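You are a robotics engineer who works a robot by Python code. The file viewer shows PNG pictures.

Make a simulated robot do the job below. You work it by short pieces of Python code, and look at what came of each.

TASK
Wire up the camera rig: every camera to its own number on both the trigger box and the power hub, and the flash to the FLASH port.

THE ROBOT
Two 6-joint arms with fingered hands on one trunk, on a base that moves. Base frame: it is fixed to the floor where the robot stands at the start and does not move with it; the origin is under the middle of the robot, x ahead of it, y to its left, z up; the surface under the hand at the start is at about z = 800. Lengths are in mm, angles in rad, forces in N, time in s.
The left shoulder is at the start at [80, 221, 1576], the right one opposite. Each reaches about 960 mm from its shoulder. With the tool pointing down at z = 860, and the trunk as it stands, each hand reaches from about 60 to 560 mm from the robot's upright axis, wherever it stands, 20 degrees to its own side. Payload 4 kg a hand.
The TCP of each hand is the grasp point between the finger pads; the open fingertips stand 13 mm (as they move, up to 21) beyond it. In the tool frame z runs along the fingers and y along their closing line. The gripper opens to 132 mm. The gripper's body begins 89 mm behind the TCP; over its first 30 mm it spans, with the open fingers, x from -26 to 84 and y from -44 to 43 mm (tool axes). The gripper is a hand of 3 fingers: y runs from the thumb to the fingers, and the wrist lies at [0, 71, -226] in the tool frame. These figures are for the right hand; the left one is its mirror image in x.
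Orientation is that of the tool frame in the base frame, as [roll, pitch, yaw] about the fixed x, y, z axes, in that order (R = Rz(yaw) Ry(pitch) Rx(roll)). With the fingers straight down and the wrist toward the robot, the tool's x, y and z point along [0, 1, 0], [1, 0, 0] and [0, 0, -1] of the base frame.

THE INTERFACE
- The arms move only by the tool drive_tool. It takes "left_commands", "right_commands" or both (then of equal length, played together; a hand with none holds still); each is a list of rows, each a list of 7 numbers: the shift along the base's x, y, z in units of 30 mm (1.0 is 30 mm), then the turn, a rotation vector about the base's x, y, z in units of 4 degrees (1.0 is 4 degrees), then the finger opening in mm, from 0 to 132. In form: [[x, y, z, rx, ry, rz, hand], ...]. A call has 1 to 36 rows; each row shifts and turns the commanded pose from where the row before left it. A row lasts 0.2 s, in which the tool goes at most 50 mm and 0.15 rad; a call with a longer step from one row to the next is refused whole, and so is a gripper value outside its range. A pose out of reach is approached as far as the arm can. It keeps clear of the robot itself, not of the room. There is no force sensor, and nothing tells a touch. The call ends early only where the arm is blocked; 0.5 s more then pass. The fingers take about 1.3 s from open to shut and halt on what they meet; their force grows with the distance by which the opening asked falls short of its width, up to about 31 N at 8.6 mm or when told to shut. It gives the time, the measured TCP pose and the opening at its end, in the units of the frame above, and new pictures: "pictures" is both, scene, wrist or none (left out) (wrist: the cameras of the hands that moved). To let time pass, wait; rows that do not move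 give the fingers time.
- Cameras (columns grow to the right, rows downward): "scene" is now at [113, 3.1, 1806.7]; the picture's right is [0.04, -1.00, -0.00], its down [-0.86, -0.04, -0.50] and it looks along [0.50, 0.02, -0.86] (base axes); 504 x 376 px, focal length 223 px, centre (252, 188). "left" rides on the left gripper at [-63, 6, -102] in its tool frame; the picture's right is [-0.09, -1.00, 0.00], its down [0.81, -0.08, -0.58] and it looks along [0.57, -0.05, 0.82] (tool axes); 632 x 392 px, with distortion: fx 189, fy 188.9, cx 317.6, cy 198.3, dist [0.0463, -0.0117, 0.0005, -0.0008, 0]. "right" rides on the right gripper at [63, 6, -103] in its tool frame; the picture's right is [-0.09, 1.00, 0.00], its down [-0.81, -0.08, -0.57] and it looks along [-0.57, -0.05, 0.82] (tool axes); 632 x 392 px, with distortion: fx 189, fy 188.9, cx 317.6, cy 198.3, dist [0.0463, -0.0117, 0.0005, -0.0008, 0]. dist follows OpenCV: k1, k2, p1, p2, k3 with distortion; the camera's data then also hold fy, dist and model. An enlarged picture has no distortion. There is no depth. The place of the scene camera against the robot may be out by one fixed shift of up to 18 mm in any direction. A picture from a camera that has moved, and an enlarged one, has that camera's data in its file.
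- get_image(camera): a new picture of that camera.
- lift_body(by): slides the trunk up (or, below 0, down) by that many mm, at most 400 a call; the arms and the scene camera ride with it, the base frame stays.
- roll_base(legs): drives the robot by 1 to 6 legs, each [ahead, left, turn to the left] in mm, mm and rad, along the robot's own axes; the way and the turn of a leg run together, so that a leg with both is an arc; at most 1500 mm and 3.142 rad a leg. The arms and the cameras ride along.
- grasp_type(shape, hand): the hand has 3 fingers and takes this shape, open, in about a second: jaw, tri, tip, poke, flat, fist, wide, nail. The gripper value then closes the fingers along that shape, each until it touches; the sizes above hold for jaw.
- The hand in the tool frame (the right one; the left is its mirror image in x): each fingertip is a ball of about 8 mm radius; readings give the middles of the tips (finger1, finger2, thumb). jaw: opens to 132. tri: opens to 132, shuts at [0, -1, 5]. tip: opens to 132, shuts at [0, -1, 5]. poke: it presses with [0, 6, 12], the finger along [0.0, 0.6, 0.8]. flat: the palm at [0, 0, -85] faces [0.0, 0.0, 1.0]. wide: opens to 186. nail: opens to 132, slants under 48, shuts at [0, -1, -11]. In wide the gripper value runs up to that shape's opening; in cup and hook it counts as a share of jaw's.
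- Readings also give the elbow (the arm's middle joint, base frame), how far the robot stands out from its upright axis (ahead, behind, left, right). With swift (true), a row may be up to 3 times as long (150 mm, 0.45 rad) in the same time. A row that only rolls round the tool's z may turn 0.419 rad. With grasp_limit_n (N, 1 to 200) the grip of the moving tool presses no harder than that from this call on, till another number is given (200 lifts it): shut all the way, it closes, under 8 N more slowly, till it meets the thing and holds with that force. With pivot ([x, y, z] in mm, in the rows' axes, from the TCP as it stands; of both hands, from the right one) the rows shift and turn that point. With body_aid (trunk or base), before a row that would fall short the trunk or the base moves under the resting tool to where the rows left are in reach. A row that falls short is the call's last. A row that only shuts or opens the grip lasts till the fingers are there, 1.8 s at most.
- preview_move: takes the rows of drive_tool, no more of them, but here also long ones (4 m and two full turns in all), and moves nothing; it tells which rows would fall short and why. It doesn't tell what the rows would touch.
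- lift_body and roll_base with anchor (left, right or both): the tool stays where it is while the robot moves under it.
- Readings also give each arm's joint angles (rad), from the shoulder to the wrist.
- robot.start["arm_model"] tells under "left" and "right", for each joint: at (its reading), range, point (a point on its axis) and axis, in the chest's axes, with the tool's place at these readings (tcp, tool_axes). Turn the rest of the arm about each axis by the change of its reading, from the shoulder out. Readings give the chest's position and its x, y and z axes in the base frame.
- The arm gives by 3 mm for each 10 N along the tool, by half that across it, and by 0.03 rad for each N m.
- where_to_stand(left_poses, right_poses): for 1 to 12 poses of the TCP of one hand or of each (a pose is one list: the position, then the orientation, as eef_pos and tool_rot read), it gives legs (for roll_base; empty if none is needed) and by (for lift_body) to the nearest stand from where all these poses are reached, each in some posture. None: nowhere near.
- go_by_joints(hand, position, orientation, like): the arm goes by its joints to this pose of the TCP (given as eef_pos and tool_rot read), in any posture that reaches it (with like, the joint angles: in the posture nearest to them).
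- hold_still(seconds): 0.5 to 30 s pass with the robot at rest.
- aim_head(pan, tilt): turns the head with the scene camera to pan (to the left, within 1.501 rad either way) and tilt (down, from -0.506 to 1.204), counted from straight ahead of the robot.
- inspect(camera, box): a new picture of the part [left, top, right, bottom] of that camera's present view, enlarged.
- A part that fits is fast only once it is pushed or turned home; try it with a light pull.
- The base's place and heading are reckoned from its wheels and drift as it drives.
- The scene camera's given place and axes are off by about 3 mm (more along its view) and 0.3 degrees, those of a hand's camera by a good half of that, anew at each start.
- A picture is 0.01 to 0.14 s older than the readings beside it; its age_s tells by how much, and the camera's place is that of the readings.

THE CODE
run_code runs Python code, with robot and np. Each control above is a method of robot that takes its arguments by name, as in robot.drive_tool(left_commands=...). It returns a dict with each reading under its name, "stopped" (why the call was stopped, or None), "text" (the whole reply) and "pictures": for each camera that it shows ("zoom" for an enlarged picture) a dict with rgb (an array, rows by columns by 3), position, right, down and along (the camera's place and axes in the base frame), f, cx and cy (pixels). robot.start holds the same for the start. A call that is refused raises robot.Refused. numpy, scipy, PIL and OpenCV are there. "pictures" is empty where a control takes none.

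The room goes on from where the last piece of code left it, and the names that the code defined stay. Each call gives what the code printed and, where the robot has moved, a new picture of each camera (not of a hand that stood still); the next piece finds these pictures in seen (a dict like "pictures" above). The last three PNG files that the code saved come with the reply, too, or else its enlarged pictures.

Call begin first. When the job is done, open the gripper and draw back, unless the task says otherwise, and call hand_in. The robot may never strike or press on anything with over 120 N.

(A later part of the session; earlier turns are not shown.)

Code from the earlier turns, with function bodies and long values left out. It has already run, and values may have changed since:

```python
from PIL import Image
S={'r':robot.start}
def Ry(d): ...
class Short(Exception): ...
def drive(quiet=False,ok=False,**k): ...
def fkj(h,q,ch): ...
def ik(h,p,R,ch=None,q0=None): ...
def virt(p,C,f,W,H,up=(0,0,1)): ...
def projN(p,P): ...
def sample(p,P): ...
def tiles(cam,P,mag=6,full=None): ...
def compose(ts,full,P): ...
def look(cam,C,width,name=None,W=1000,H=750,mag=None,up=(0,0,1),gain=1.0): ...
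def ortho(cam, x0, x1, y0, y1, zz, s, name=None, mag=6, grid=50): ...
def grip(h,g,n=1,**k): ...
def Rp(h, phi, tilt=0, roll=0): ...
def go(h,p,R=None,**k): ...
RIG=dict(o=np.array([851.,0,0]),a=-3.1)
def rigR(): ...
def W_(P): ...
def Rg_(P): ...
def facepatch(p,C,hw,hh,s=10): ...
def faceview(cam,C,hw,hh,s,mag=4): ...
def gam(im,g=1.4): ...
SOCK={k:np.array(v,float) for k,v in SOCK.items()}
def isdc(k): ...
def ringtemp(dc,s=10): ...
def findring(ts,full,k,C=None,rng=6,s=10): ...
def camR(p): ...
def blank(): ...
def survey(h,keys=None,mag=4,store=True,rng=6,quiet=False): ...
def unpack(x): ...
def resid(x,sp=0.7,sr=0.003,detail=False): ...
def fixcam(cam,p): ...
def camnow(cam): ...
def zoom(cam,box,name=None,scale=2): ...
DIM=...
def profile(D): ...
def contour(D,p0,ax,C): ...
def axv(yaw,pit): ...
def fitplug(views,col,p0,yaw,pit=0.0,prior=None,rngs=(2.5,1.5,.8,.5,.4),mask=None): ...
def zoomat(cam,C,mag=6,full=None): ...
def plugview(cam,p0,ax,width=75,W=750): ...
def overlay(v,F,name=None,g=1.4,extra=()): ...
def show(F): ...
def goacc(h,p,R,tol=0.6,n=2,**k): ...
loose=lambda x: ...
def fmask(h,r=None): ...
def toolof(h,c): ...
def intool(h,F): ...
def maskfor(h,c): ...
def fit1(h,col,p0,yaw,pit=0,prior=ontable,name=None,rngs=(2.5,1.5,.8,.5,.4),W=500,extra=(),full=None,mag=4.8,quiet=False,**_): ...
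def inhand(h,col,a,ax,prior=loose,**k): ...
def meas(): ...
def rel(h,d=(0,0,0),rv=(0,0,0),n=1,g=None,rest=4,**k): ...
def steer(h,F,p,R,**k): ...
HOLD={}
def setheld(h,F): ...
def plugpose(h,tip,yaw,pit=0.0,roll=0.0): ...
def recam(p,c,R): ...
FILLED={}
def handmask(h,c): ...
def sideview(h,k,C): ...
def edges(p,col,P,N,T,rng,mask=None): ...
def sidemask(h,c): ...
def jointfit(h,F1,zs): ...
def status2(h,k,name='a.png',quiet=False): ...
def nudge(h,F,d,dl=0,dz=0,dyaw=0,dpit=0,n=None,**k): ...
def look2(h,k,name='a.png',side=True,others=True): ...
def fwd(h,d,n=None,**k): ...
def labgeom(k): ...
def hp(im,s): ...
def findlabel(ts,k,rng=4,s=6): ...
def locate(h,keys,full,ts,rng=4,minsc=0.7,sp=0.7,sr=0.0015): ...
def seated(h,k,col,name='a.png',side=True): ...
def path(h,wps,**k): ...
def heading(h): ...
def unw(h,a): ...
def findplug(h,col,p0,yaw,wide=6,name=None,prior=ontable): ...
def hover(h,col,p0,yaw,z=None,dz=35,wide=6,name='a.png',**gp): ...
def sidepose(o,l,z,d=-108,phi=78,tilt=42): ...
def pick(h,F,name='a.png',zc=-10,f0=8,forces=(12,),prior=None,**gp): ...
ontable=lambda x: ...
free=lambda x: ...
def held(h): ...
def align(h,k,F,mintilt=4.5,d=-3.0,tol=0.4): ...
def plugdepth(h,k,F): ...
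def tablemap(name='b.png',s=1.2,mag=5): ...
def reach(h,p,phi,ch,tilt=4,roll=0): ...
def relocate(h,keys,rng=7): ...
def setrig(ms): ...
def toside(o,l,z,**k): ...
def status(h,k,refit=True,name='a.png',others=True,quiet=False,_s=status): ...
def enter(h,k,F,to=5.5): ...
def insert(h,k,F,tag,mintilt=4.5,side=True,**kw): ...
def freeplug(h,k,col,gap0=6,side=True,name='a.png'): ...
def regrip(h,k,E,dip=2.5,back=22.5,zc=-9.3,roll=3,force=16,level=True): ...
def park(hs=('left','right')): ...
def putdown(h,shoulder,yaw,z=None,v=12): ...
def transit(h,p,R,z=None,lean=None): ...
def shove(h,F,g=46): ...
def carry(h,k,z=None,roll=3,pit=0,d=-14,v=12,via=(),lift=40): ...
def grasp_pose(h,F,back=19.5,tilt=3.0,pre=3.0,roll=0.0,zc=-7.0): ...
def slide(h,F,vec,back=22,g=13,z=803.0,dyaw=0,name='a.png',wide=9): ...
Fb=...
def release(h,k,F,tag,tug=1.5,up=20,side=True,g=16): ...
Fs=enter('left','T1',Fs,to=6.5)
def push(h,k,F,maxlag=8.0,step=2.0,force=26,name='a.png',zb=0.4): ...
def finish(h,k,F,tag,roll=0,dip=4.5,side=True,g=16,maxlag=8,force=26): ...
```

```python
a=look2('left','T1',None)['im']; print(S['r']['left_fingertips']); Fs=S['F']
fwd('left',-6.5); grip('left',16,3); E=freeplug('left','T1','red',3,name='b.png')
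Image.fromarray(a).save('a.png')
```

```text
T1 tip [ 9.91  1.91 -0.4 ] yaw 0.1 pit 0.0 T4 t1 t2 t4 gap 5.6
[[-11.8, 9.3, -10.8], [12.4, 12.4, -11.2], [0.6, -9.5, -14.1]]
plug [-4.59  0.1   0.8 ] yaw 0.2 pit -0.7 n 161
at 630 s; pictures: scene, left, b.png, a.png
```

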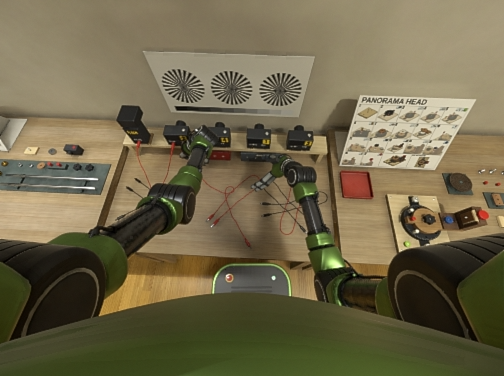

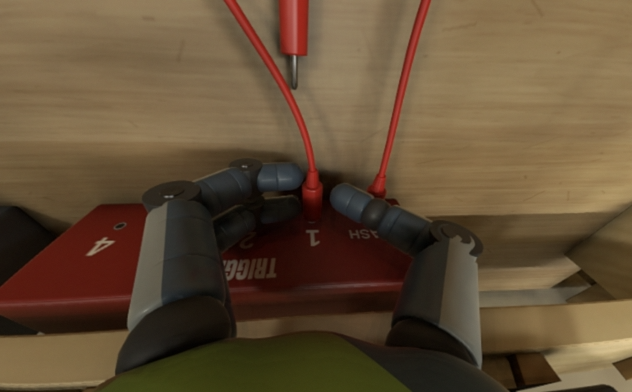

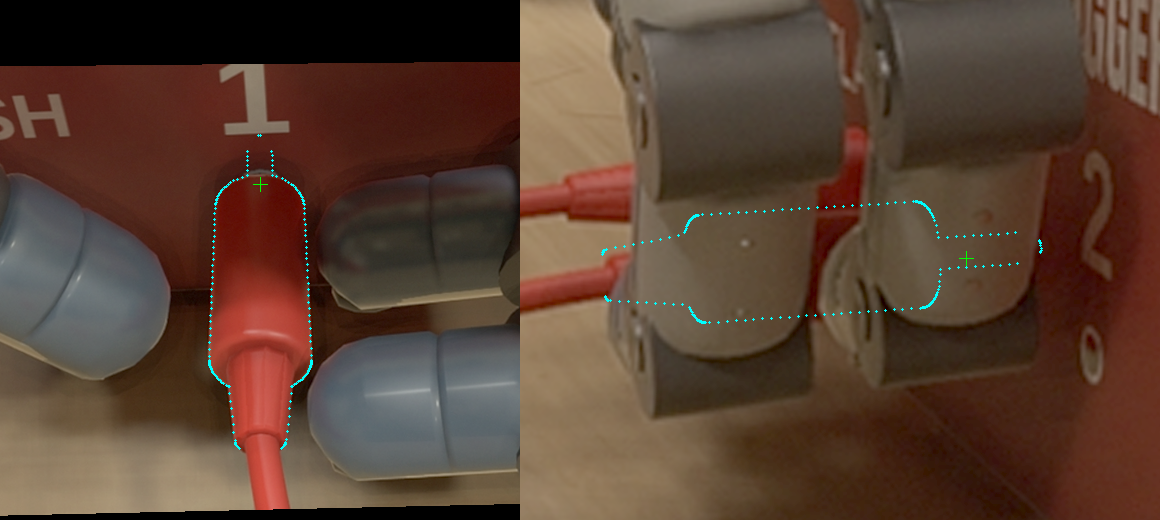

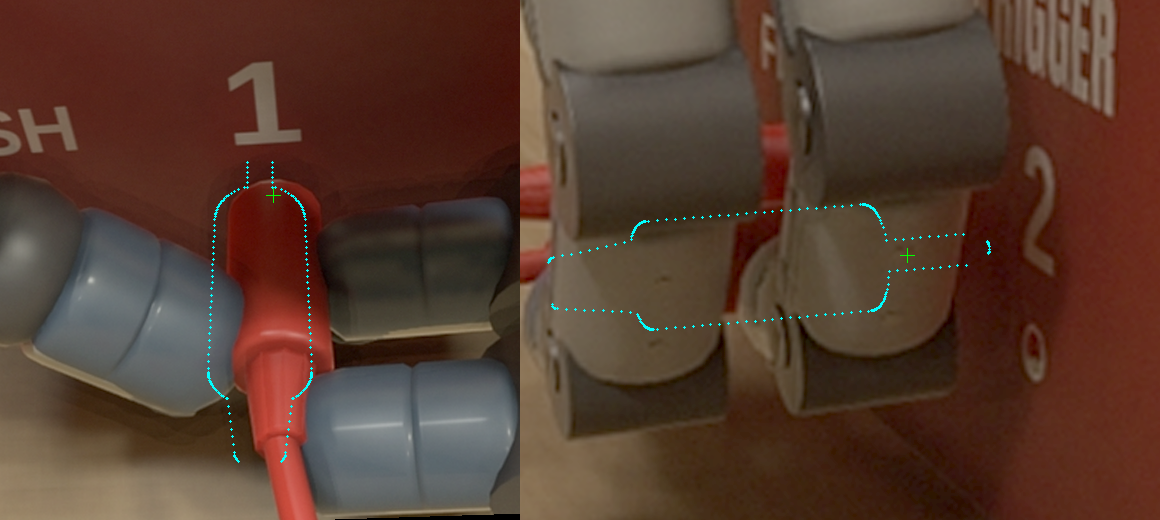

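```python
def wiggle(h,a=1.2):
    pts=np.array([[0,0,0],[0,0,a],[0,0,a],[0,a,0],[0,a,0],[0,0,-a],[0,0,-a],[0,-a,0],[0,-a,0],[0,0,a],[0,0,0],[0,0,0],[0,0,0],[0,0,0]],float)
    rows=[[*map(float,rigR()@d/30),0,0,0,0.] for d in np.diff(pts,axis=0)]; drive(quiet=True,**{h+'_commands':rows})
def push(h,k,F,maxlag=8.0,step=2.0,force=20,name='a.png',zb=0.4):
    Lp=DIM[F['col']]['Lp']; cmd=F['cmd']; lv=Lp+20; grip(h,0,4,grasp_limit_n=force); F=status(h,k,refit=False,name=None,quiet=True); E=plugdepth(h,k,F); nw=0; moved=9
    for i in range(16):
        lag=cmd-F['tip'][0]; s_=min(step,maxlag-lag); g0=E['gap']; ey=E['yaw']-RIG['a']; ey=(ey+180)%360-180
        if (s_<0.7 or (lag>4.5 and moved<0.5 and nw==0)):
            if nw>=3: print('lag limit'); break
            wiggle(h); nw+=1; tag='wig'
        else:
            dl=np.clip(0.5*30*np.radians(ey),-.6,.6); dz=np.clip(0.6*(lv*np.radians(F['rp'])+zb-F['tip'][2]),-.8,.9)
            rel(h,rigR()@[s_,dl,dz],n=2); cmd+=s_; tag='cmd'
        F=status(h,k,refit=False,name=None,quiet=True); E=plugdepth(h,k,F); moved=g0-E['gap']
        print(tag,'%.1f hand'%cmd,F['tip'],'gap %.1f yaw %.1f n %d grip %.1f'%(E['gap'],E['yaw']-RIG['a'],E['n'],S['r'][h+'_finger_gap'])); held(h)
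        if E['gap']<0.1 and F['tip'][0]>Lp-0.8 and cmd-F['tip'][0]>1.5: print('home'); break
        if F['tip'][0]>Lp+3.5: print('hand far'); break
        if F['tip'][0]-(Lp-E['gap'])>3.2 and E['gap']>3 and cmd-F['tip'][0]>2: print('slipping'); break
    F['cmd']=cmd; F['E']=E
    Image.fromarray(overlay(F['v'],E,extra=[W_(SOCK[k])],g=1.7)).save(name)
    return F
def regrip(h,k,E,dip=4.0,back=22.5,zc=-8.0,roll=0,force=16):
    col=E['col']; sg=1 if h=='right' else -1; Lp=DIM[col]['Lp']
    R=Rp(h,E['yaw']+sg*4.5,dip+E['pit'],sg*roll); p=E['p']-back*E['ax']-R@np.array([0,0.2,zc])
    HOLD[h]=dict(col=col,a=R.T@(E['p']-p),axt=R.T@E['ax']); tgt=Rg_(E['p']+Lp*E['ax'])-SOCK[k]
    steer(h,E,p,R,n=3); F=status(h,k,refit=False,name=None,quiet=True)
    for i in range(2):
        if np.abs(F['tip']-tgt).max()>0.6: nudge(h,F,*tgt); F=status(h,k,refit=False,name=None,quiet=True)
    p,R=toolof(h,F['zoom']); HOLD[h]=dict(col=col,a=R.T@(E['p']-p),axt=R.T@E['ax'])
    grip(h,0,1,grasp_limit_n=8); grip(h,0,4); r=grip(h,0,4,grasp_limit_n=force); print('hold',HOLD[h]['a'],'gap',r[h+'_finger_gap'])
    F=status(h,k,refit=False,name=None,quiet=True)
    nudge(h,F,F['tip'][0],dyaw=-F['ry'],dpit=-F['rp'],n=2); F=status(h,k,refit=False,name=None); F['cmd']=F['tip'][0]; return F
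rel('left',rigR()@[-1.5,-1,1]); E=freeplug('left','T1','red',4.3,name='b.png')
Fs=regrip('left','T1',E); Fs=push('left','T1',Fs); S['F']=Fs
if Fs['E']['gap']<0.3: Fz=release('left','T1',Fs,'D')
```

```text
plug [-4.72  0.08  0.89] yaw 0.2 pit -1.1 n 160
hold [22.25 -1.78 -6.33] gap 6.3
T1 [ 7.98 -0.31  0.32] y-0.2 p-0.1 4
cmd 10.0 hand [ 8.32 -0.11 -0.04] gap 4.6 yaw 1.7 n 88 grip 6.1
cmd 12.0 hand [8.57 0.09 0.07] gap 4.5 yaw 1.4 n 86 grip 6.0
cmd 14.0 hand [ 9.26  0.38 -0.16] gap 4.2 yaw 1.0 n 86 grip 6.1
wig 14.0 hand [9.56 0.21 0.04] gap 4.0 yaw 1.4 n 84 grip 6.1
cmd 16.0 hand [10.24  0.59 -0.49] gap 3.8 yaw 0.7 n 82 grip 5.6
cmd 18.0 hand [13.49  0.44  0.11] gap 0.1 yaw 1.2 n 83 grip 5.4
home
after light pull, hand [12.89  0.42  1.07]
T1 shoulder [ 0.34 -0.02  0.31] yaw 0.6 pit 1.9 n 169 t1 t2
at 654 s; pictures: scene, left, b.png, a.png
```

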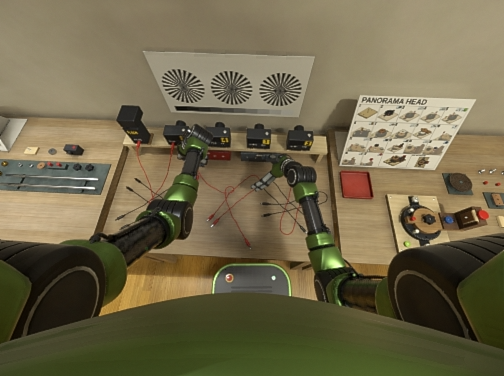

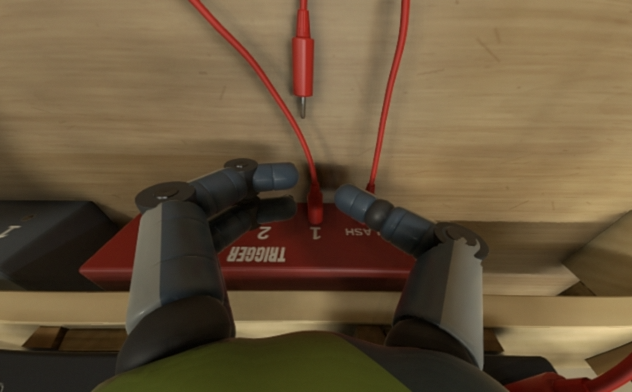

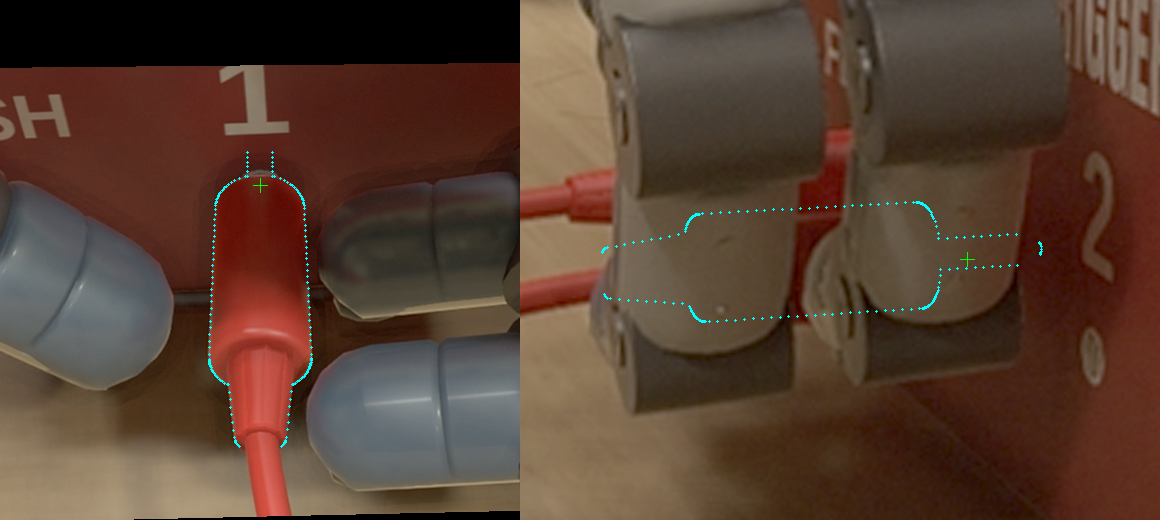

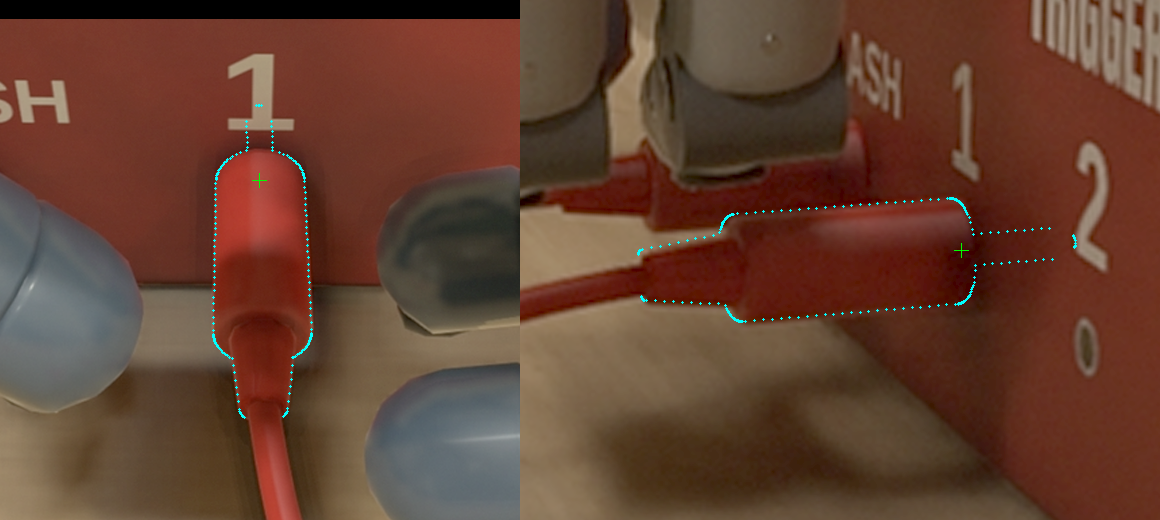

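```python
rel('left',rigR()@[-30,0,10],n=3)
F=hover('left','red',[771,141],-6,z=850,name=None)
O=ortho('left',700,830,70,200,804,4,'a.png',mag=3,grid=10)
```

```text
red shoulder [771.12 141.04 805.88] yaw -6.2 pit 0.0 n 220/220 sd [0.06 0.02 0.09] {0: (50, 0.05), 1: (50, 0.05), 2: (56, -0.0), 3: (16, 0.03), 4: (8, -0.02), 5: (18, -0.0), 6: (22, 0.02)}
at 659 s; pictures: scene, left, a.png
```

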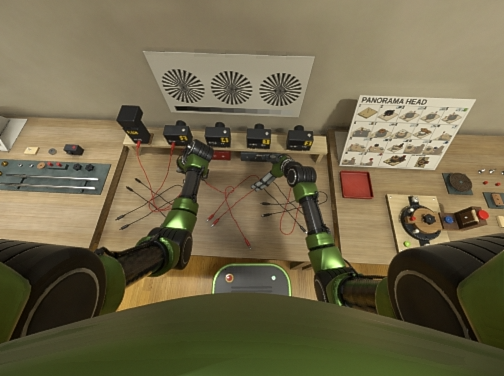

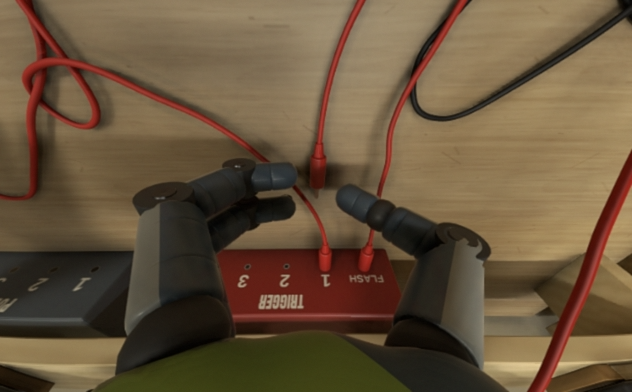

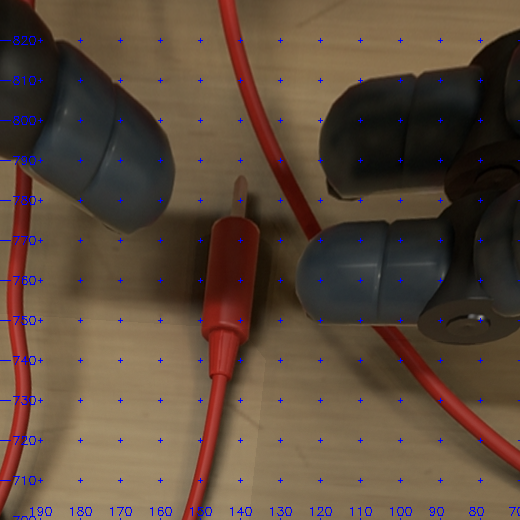

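```python
grip('left',17,2)
Fb=pick('left',F,name='b.png'); assert S['r']['left_finger_gap']>5.6 and Fb['n']>60
carry('left','T2',lift=28,pit=1,roll=0)
toside('right',-190,900)
Fs=status2('left','T2')
```

```text
above [18.96 -2.28 -0.51] [771.   142.01 805.19] 182
down [19.11 -0.92 -5.92] 178 zmid -7.1
gaps [7.5, 7.0, 6.0]
  in tool [18.62  0.34 -5.54] yaw -2.7 dip 4.3 tip [31.67 -0.28 -4.56] n 85 | world [768.11 139.32 813.56] -6.2 -1.3
  zmid -6.9
gaps [6.0, 6.0, 6.0]
T2 tip(d,l,z) [-13.     0.65   0.05] yaw -0.1 pit 1.3 n 90 side 0 | mono [-12.99   0.65   0.05] 1.3 | slip [-0.06  0.03 -0.17] rings T2 T3 P1 t2 t1 t3 11
at 677 s; pictures: scene, right, left, b.png, a.png
```

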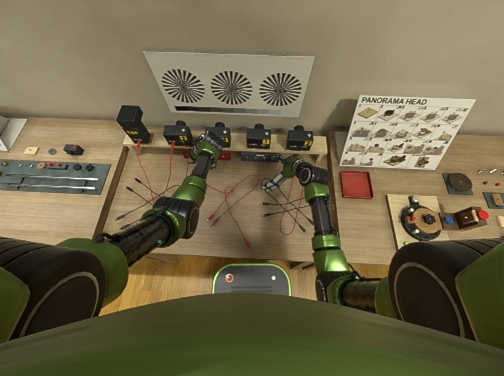

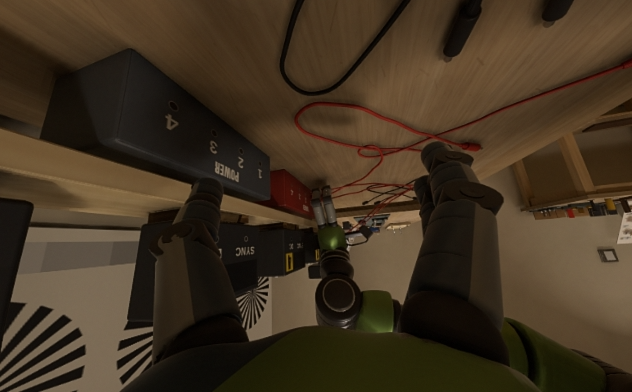

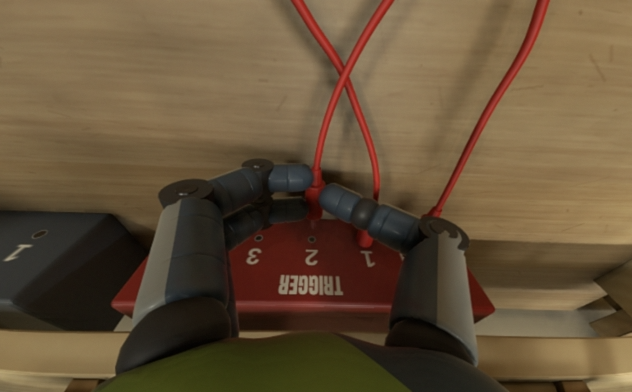

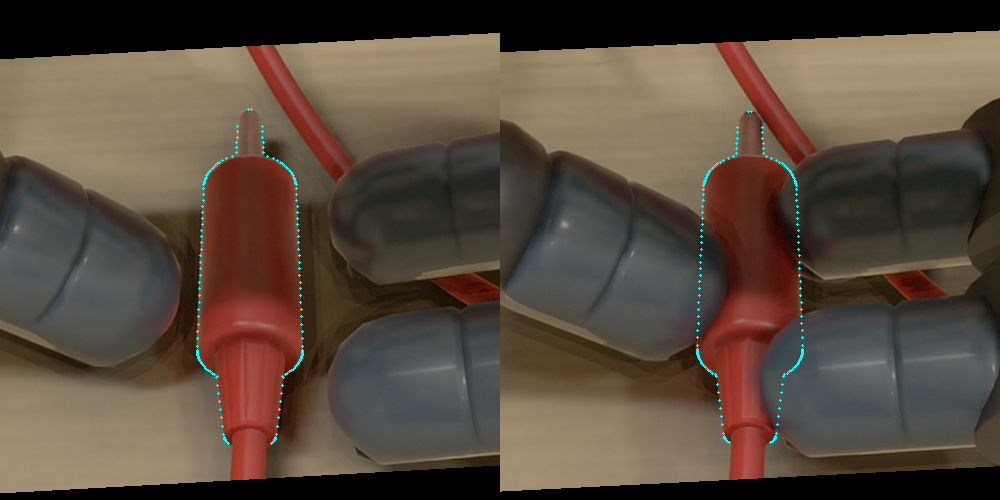

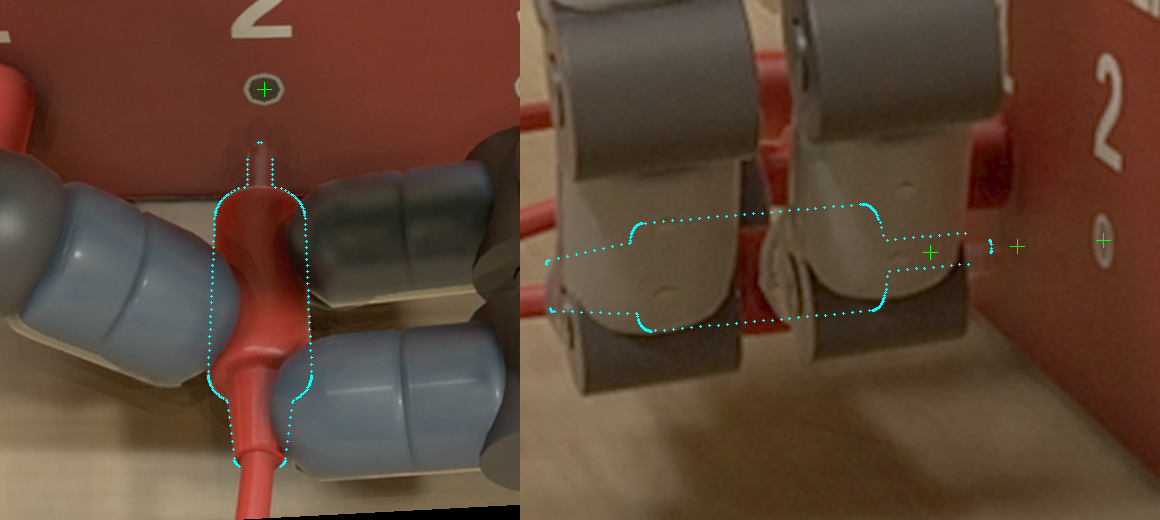

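```python
def debias(h,k,F,d=1.5,dp=0.7):
    F=dict(F); los=F['p']-F['zoom']['position']; los/=np.linalg.norm(los); F['p']=F['p']+d*los; F['ax']=axv(np.arctan2(F['ax'][1],F['ax'][0]),np.arcsin(F['ax'][2])+np.radians(dp))
    F['a'],F['axt']=intool(h,F); F['tip']=Rg_(F['p']+DIM[F['col']]['Lp']*F['ax'])-SOCK[k]; F['rp']+=dp; print('debiased',F['tip']); return F
def finish(h,k,F,tag,roll=0,dip=4.0,side=False,g=16,maxlag=8,force=20,tries=2):
    col=F['col']
    for t in range(tries):
        E=F.get('E') or plugdepth(h,k,F); fwd(h,-max(0,F['cmd']-F['tip'][0]-1.0),n=1); grip(h,g,3); rel(h,rigR()@[-1.5,0,-0.5])
        E=freeplug(h,k,col,E['gap'],side=side); S['E']=E
        assert E['n']>90 and DIM[col]['Lp']-E['gap']>2 and abs(E['pit'])<9
        F=regrip(h,k,E,dip=dip,roll=roll); F=push(h,k,F,maxlag=maxlag,force=force); S['F']=F
        if F['E']['gap']<0.3: return release(h,k,F,tag,side=side,g=g)
    print('not home'); raise Short()
def align(h,k,F,mintilt=4.5,d=-3.0,tol=0.55):
    setheld(h,F); dip=np.degrees(np.arcsin(F['axt'][2])); want=max(0,min(4,mintilt-dip)); print('dip %.1f, plug pitch %.1f'%(dip,want))
    nudge(h,F,min(d,-7),dyaw=-F['ry'],dpit=want-F['rp']); F=status(h,k,refit=False,name=None,quiet=True)
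    for i in range(4):
        nudge(h,F,d,dl=0.3*F['tip'][1]*(i>0),dz=0.3*F['tip'][2]*(i>0)); F=status(h,k,refit=False,name=None)
        if abs(F['tip'][1])<tol and abs(F['tip'][2])<tol and F['tip'][0]<-0.8: break
    return F
Fs=debias('left','T2',Fs['mono']); Fs=align('left','T2',Fs,mintilt=2.5); Fs=enter('left','T2',Fs,to=7.5)
Fz=finish('left','T2',Fs,'B')
```

```text
debiased [-11.92   0.67  -0.84]
dip 3.5, plug pitch 0.0
T2 [-3.28 -0.08 -0.08] y-0.2 p0.0 5
T2 [ 1.03 -0.13 -0.55] y-0.2 p-0.1 4
not in? plug depth -1.0
Traceback (most recent call last):
  File "code94", line 21, in <module>
    Fs=debias('left','T2',Fs['mono']); Fs=align('left','T2',Fs,mintilt=2.5); Fs=enter('left','T2',Fs,to=7.5)
                                                                                ~~~~~^^^^^^^^^^^^^^^^^^^^^^^
  File "code71", line 9, in enter
    if F['tip'][0]<1.1 or d1<0.6: print('not in? plug depth %.1f'%d1); F['cmd']=2.5; S['F']=F; raise Short()
                                                                                               ^^^^^^^^^^^^^
Short
at 681 s; pictures: scene, left, a.png
```

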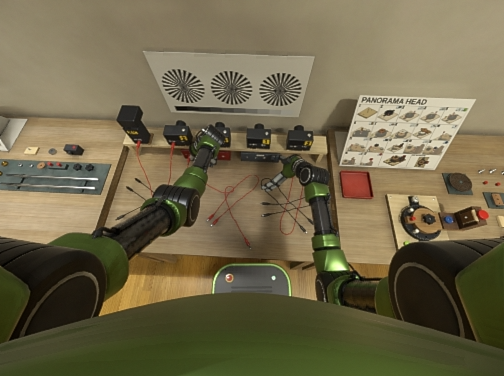

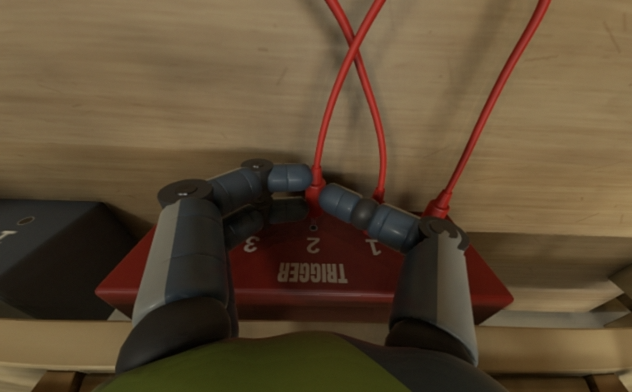

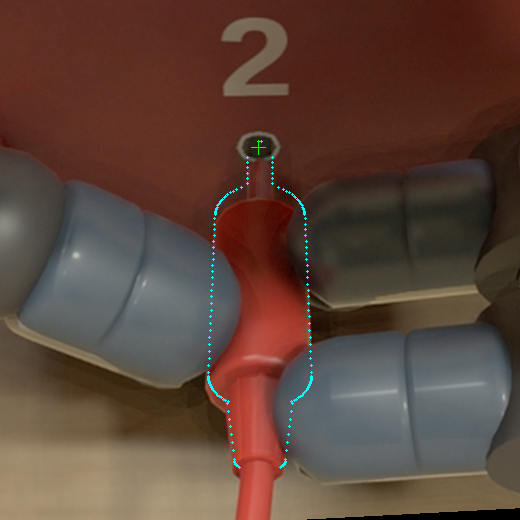

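```python
def sidecal(h,k,yaw=30,d=-60,dz=12,roll=6,name='a.png'):
    """turn the held plug toward the other hand's camera, fit it from both"""
    sg=-1 if h=='left' else 1
    p,R=plugpose(h,W_(SOCK[k]+[d,sg*15,dz]),RIG['a']+sg*yaw,0,roll); path(h,[(p,R)],v=10,w=0.07); rel(h)
    H=HOLD[h]; Fm=inhand(h,H['col'],H['a'],H['axt']); setheld(h,Fm)
    F=status2(h,k,name=name); setheld(h,F); print('hold',F['a'],'dip %.1f'%np.degrees(np.arcsin(F['axt'][2]))); return F
fwd('left',-12,n=4)
Fs=sidecal('left','T2')
```

```text
in tool [17.86 -0.08 -3.62] yaw -3.0 dip 7.7 tip [30.82 -0.77 -1.86] n 84 | world [785.52 100.86 833.26] -33.5 -4.3
T2 tip(d,l,z) [-59.57 -13.45   8.91] yaw -28.2 pit -4.6 n 140 side 105 | mono [-60.91 -13.86  10.35] -4.4 | slip [ 0.83 -0.89  1.38] rings T2 T3 T4 t2 t3 t4 12
hold [18.68 -0.97 -2.24] dip 7.9
at 686 s; pictures: scene, left, a.png
```

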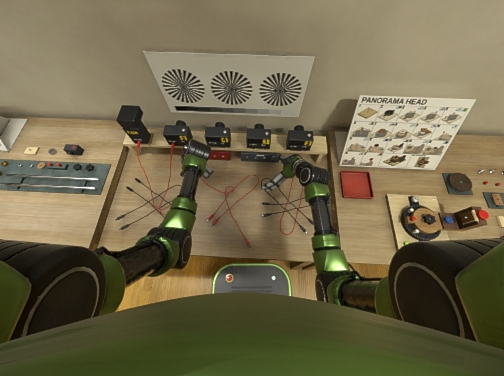

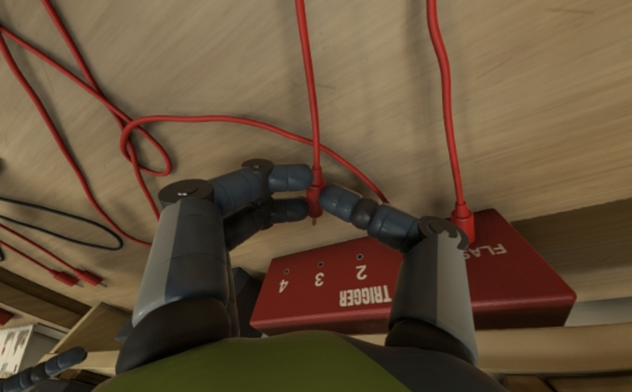

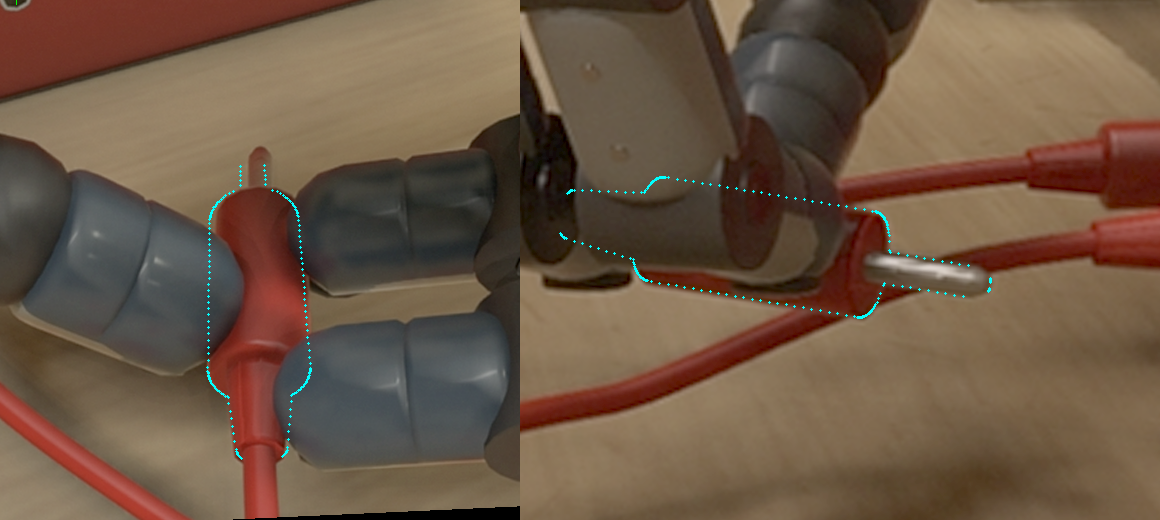

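```python
def jointfit(h,F1,zs):
    zp=F1['zoom']; col=F1['col']; D=DIM[col]; m2=sidemask(h,zp); c=np.array(zp['position']); cs=np.array(zs['position']); Lp=D['Lp']
    A=F1['p']+Lp*0.7*F1['ax']; B=F1['p']-28*F1['ax']; dA=(A-c)/np.linalg.norm(A-c); dB=(B-c)/np.linalg.norm(B-c)
    e=F1['p']-cs; e/=np.linalg.norm(e); hx=np.cross(e,[0,0,1.]); hx/=np.linalg.norm(hx)
    def mk(P,C): return m2(P,C)*np.where((mk.T==3)|(mk.T==4),3,1)
    def posex(x):
        a=A+x[0]*dA; b=B+x[1]*dB; ax=(a-b)/np.linalg.norm(a-b); return a-Lp*0.7*ax,ax
    best=None
    for d0 in (-0.8,0.4,1.5,2.6,3.8):
        x=np.array([d0,d0,0.])
        for rng in (.9,.7,.5,.4):
            p,ax=posex(x); P,N,T=contour(D,p+x[2]*hx,ax,cs); off,w=edges(zs,col,P,N,T,rng,mk); t=((P-p)@ax+28)/(Lp*0.7+28)
            J=np.c_[t*(N@dA),(1-t)*(N@dB),N@hx]; dx=np.zeros(3); Pm=np.array([[1/1.5,0,0],[1/0.8,-1/0.8,0],[0,0,1/0.35]]); r0=Pm@x-[1.0,0,0]
            for it in range(6):
                ww=w/(1+((off-J@dx)/max(.12,rng*.25))**2)/0.3**2; dx=np.linalg.solve(J.T@(J*ww[:,None])+Pm.T@Pm,J.T@(ww*off)-Pm.T@r0)
            x=x+dx
        r=off-J@dx; sc=(w*(abs(r)<0.25)).sum()
        if best is None or sc>best[0]: best=(sc,x,int(((w>0.05)&(abs(r)<0.25)).sum()))
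    x=best[1]; p,ax=posex(x); print('  depth corr',x)
    return dict(col=col,p=p,ax=ax,n=F1['n'],ns=best[2],yaw=np.degrees(np.arctan2(ax[1],ax[0])),pit=np.degrees(np.arcsin(ax[2])))
def align(h,k,F,mintilt=4.5,tol=0.45,zb=0.15):
    setheld(h,F); dip=np.degrees(np.arcsin(F['axt'][2])); want=max(0,min(4,mintilt-dip)); print('dip %.1f, plug pitch %.1f'%(dip,want))
    nudge(h,F,-6,dz=zb,dyaw=-F['ry'],dpit=want-F['rp']); F=status(h,k,refit=False,name=None,quiet=True)
    for i in range(5):
        nudge(h,F,-1.6,dl=0.3*F['tip'][1]*(i>0),dz=zb+0.3*(F['tip'][2]-zb)*(i>0)); F=status(h,k,refit=False,name=None)
        if abs(F['tip'][1])<tol and abs(F['tip'][2]-zb)<tol and F['tip'][0]<-0.3: break
    return F
def enter(h,k,F,to=7.0):
    nudge(h,F,2.3,dl=0.5*F['tip'][1],dz=0.1+0.5*F['tip'][2],n=3); F=status(h,k,refit=False,name=None); im0=F['im']; lv=(DIM[F['col']]['Lp']+20); E=plugdepth(h,k,F); d1=DIM[F['col']]['Lp']-E['gap']
    Image.fromarray(im0).save('a.png')
    if F['tip'][0]<0.8 or d1<0.3 or F['tip'][0]-d1>1.6: print('not in? plug depth %.1f'%d1); F['cmd']=2.3; S['F']=F; raise Short()
    nudge(h,F,F['tip'][0]+(to-2.3),dl=0.6*lv*np.radians(F['ry']),dz=0.3+0.6*lv*np.radians(F['rp']),n=3); F=status(h,k,refit=False,name=None)
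    E=plugdepth(h,k,F); d2=DIM[F['col']]['Lp']-E['gap']; print('plug depth %.1f, %.1f n %d'%(d1,d2,E['n'])); F['cmd']=to; F['E']=E; S['F']=F
    Image.fromarray(np.hstack([im0,overlay(F['v'],E,extra=[W_(SOCK[k])])])).save('a.png')
    if d2<2.6: print('not in?'); raise Short()
    return F
def front(h,k,roll=0,pit=0,d=-12):
    p,R=plugpose(h,W_(SOCK[k]+[d,0,0]),RIG['a'],pit,roll); path(h,[(p,R)],v=10,w=0.07); rel(h); held(h); return status(h,k,refit=False,name=None)
Fs=status2('left','T2',name='b.png'); setheld('left',Fs); print(Fs['a'])
Fs=front('left','T2'); Fs=align('left','T2',Fs,mintilt=2.5); Fs=enter('left','T2',Fs,to=7.5)
Fz=finish('left','T2',Fs,'B')
```

```text
depth corr [ 1.36  0.7  -0.07]
T2 tip(d,l,z) [-59.83 -14.59   9.16] yaw -29.8 pit -4.4 n 84 side 107 | mono [-60.63 -14.04  10.15] -3.9 | slip [ 0.37  0.76 -0.1 ] rings T2 T3 T4 t2 t3 t4 12
[19.05 -0.21 -2.34]
T2 [-11.11   0.72   0.47] y-0.4 p-0.1 6
dip 7.9, plug pitch 0.0
T2 [-1.09  0.36  0.04] y0.2 p0.4 5
T2 [2.16 0.18 0.05] y0.1 p0.3 4
T2 [5.16 0.12 0.11] y0.0 p0.4 2
plug depth 1.5, 4.2 n 84
plug [-9.83  0.12  0.5 ] yaw -0.6 pit 0.7 n 154
hold [22.76 -2.61 -6.32] gap 4.7
T2 [3.42 0.26 0.01] y-0.1 p0.0 3
cmd 5.4 hand [ 3.8   0.29 -0.39] gap 10.7 yaw 1.7 n 88 grip 4.7
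cmd 7.4 hand [ 6.78  0.37 -0.25] gap 10.5 yaw 1.4 n 83 grip 4.5
cmd 9.4 hand [ 6.89  1.14 -0.56] gap 10.7 yaw 0.6 n 81 grip 3.2
slipping
plug [-9.84  0.04  0.09] yaw 0.3 pit 2.7 n 178
hold [22.35 -1.97 -6.22] gap 4.7
T2 [ 3.19  0.21 -0.58] y0.3 p0.1 4
cmd 5.2 hand [ 3.37  0.45 -0.16] gap 9.9 yaw 0.6 n 76 grip 4.6
cmd 7.2 hand [6.15 0.63 0.08] gap 6.9 yaw 0.6 n 70 grip 4.3
cmd 9.2 hand [ 6.64  0.8  -0.03] gap 6.8 yaw 0.3 n 74 grip 4.3
cmd 11.2 hand [ 7.34  0.99 -0.44] gap 6.6 yaw 0.1 n 70 grip 4.3
cmd 13.2 hand [8.18 1.17 0.76] gap 4.9 yaw -0.3 n 63 grip 4.3
cmd 15.2 hand [8.56 0.87 0.51] gap 4.8 yaw 0.2 n 66 grip 4.3
wig 15.2 hand [9.46 1.   0.37] gap 4.3 yaw 0.0 n 75 grip 4.5
cmd 17.2 hand [9.7  0.92 0.19] gap 4.2 yaw 0.1 n 75 grip 4.5
wig 17.2 hand [12.39  0.62  2.22] gap 4.2 yaw 0.4 n 85 grip 5.3
slipping
not home
Traceback (most recent call last):
  File "code96", line 42, in <module>
    Fz=finish('left','T2',Fs,'B')
  File "code94", line 13, in finish
    print('not home'); raise Short()
                       ^^^^^^^^^^^^^
Short
at 739 s; pictures: scene, left, b.png, a.png
```

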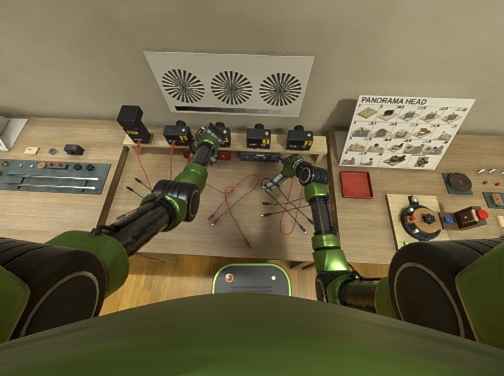

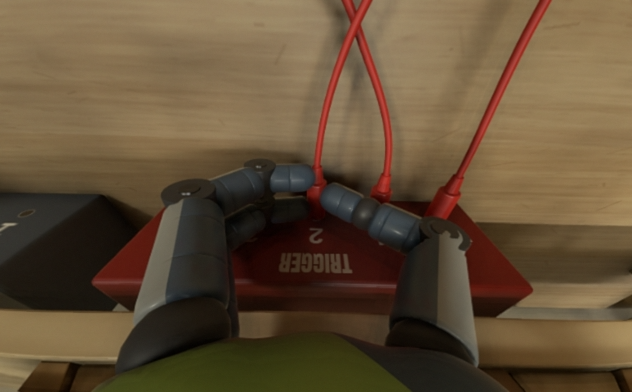

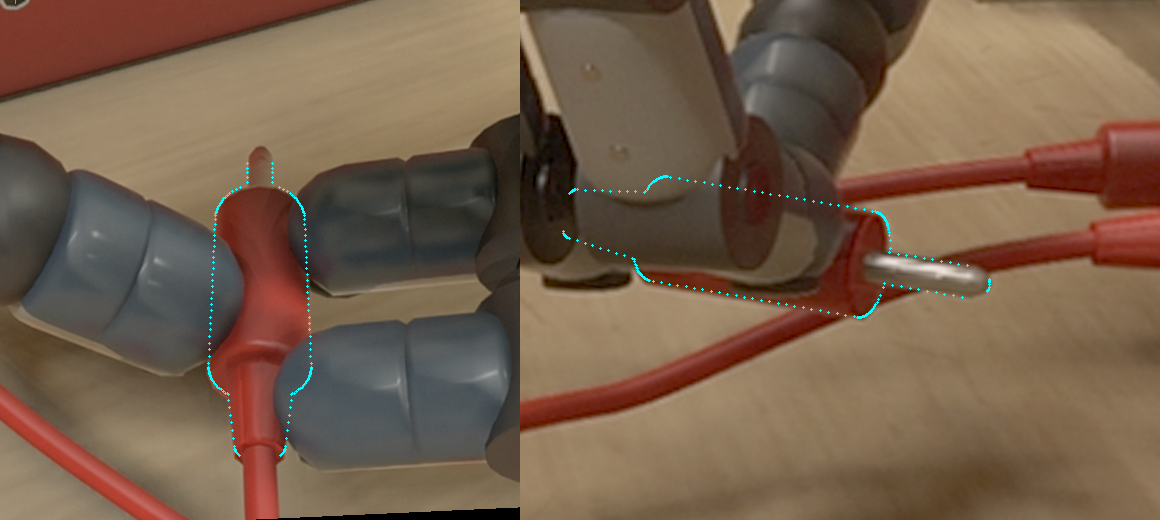

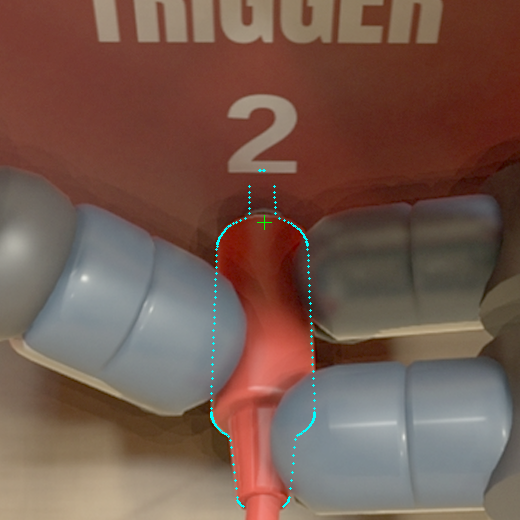

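```python
def push(h,k,F,maxlag=9.0,step=2.0,force=17,name='a.png',zb=0.3):
    Lp=DIM[F['col']]['Lp']; cmd=F['cmd']; lv=Lp+20; grip(h,0,3,grasp_limit_n=force); F=status(h,k,refit=False,name=None,quiet=True); E=plugdepth(h,k,F); s0=F['tip'][0]-(Lp-E['gap'])
    for i in range(14):
        lag=cmd-F['tip'][0]; s_=min(step,maxlag-lag); ey=E['yaw']-RIG['a']; ey=(ey+180)%360-180
        if s_<0.7: print('lag limit'); break
        dl=np.clip(0.4*30*np.radians(ey),-.5,.5); dz=np.clip(0.7*(lv*np.radians(F['rp'])+zb-F['tip'][2]),-.8,.9)
        rel(h,rigR()@[s_,dl,dz],n=2); cmd+=s_
        F=status(h,k,refit=False,name=None,quiet=True); E=plugdepth(h,k,F)
        print('cmd %.1f hand'%cmd,F['tip'],'gap %.1f yaw %.1f n %d grip %.1f'%(E['gap'],E['yaw']-RIG['a'],E['n'],S['r'][h+'_finger_gap'])); held(h)
        if E['gap']<0.2 and F['tip'][0]>Lp-1.0 and cmd-F['tip'][0]>1.5: print('home'); break
        if F['tip'][0]>Lp+3.0: print('hand far'); break
        if F['tip'][0]-(Lp-E['gap'])-s0>2.6 and E['gap']>2.5 and cmd-F['tip'][0]>2: print('slipping'); break
    F['cmd']=cmd; F['E']=E
    Image.fromarray(overlay(F['v'],E,extra=[W_(SOCK[k])],g=1.7)).save(name)
    return F
def finish(h,k,F,tag,roll=0,dip=4.5,side=False,g=16,maxlag=9,force=17,tries=2,back=20.3,zc=-8.6):
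    col=F['col']
    for t in range(tries):
        E=F.get('E') or plugdepth(h,k,F); fwd(h,-max(0,F['cmd']-F['tip'][0]-1.0),n=1); grip(h,g,3); rel(h,rigR()@[-1.5,0,-0.5])
        E=freeplug(h,k,col,E['gap'],side=side); S['E']=E
        assert E['n']>90 and DIM[col]['Lp']-E['gap']>2 and abs(E['pit'])<9
        F=regrip(h,k,E,dip=dip,roll=roll,back=back if E['gap']>2 else 23,zc=zc,force=14); F=push(h,k,F,maxlag=maxlag,force=force); S['F']=F
        if F['E']['gap']<0.3: return release(h,k,F,tag,side=side,g=g)
    print('not home'); raise Short()
Fz=finish('left','T2',S['F'],'B',tries=1)
```

```text
plug [-3.99  0.08  0.71] yaw -0.0 pit 0.9 n 172
hold [20.49 -1.5  -7.52] gap 7.0
T2 [ 9.04 -0.01  0.62] y0.1 p0.4 2
cmd 11.0 hand [ 9.48  0.15 -0.38] gap 3.3 yaw 1.3 n 86 grip 7.0
cmd 13.0 hand [9.4  0.3  0.12] gap 3.2 yaw 1.1 n 87 grip 6.9
cmd 15.0 hand [10.34  0.61 -0.17] gap 2.5 yaw 0.6 n 84 grip 7.0
cmd 17.0 hand [12.26  0.83  0.61] gap 0.0 yaw 0.5 n 81 grip 7.0
home
after light pull, hand [12.02  0.53  0.92]
T2 shoulder [ 0.48 -0.06  0.3 ] yaw 0.9 pit 1.2 n 168 t2 t1 t3
at 763 s; pictures: scene, left, a.png
```

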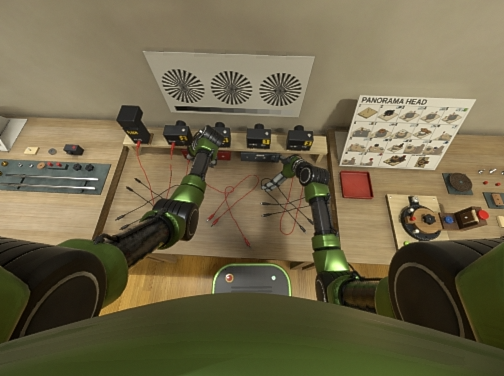

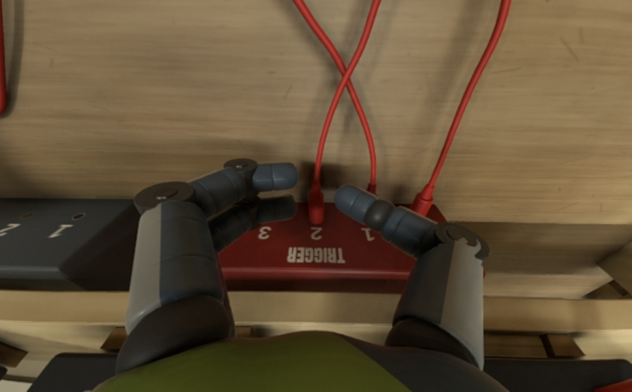

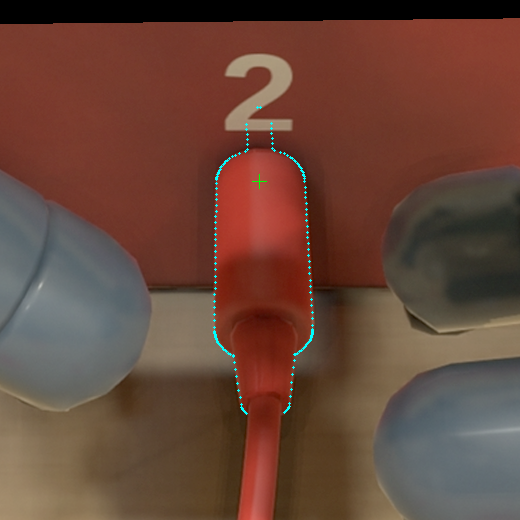

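```python
park(); M=tablemap('a.png',1.2)
```

```text
at 777 s; pictures: scene, right, left, a.png
```

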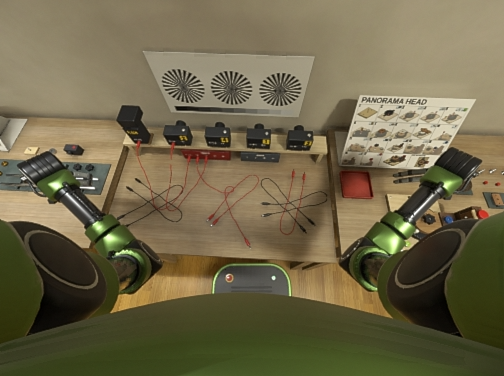

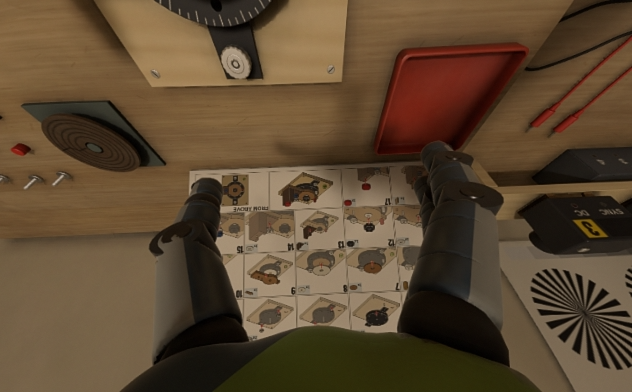

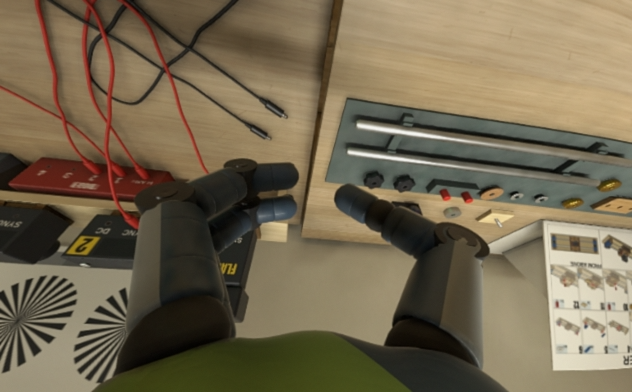

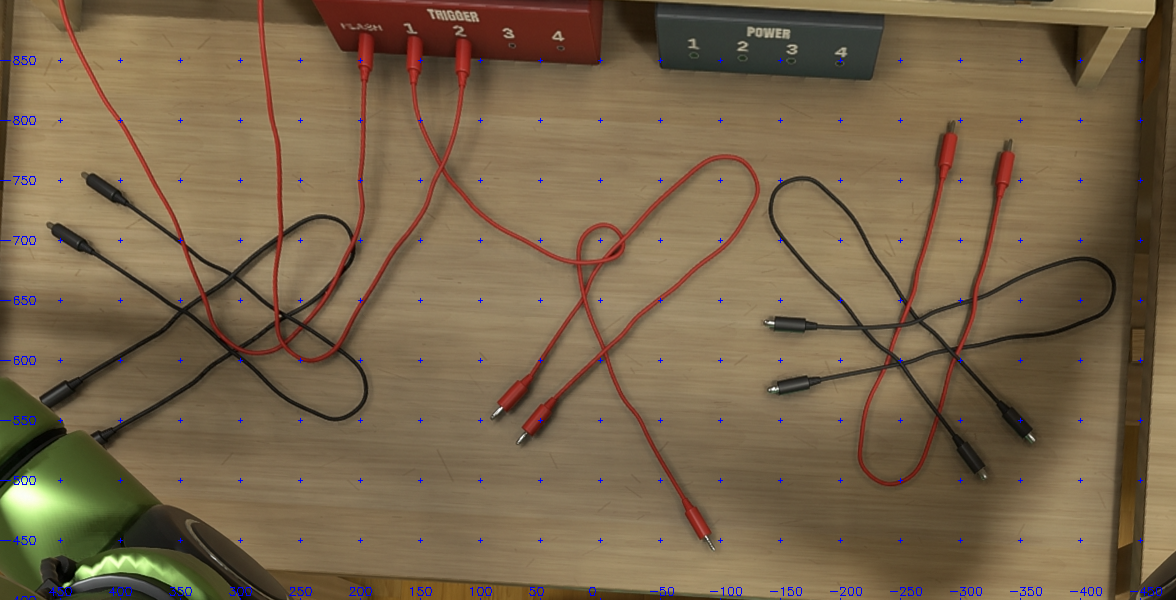

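```python
F=hover('right','red',[790,-295],-9,z=950,name=None,dz=40)
Fb=pick('right',F,name='a.png')
```

```text
red shoulder [ 786.19 -300.81  805.69] yaw -11.5 pit -0.2 n 215/222 sd [0.06 0.03 0.09] {0: (50, 0.02), 1: (43, -0.08), 2: (56, -0.04), 3: (16, 0.02), 4: (10, -0.14), 5: (18, -0.08), 6: (22, -0.06)}
above [-19.65  -1.56  -0.1 ] [ 786.73 -299.67  805.65] 190
down [-18.83  -1.13  -6.86] 184 zmid -8.0
gaps [8.9, 8.5, 7.3]
  in tool [-18.1   -1.72  -6.6 ] yaw -3.3 dip 4.3 tip [-31.14  -2.48  -5.6 ] n 99 | world [ 785.41 -301.42  814.47] -11.7 -1.6
  zmid -8.0
at 793 s; pictures: scene, right, a.png
```

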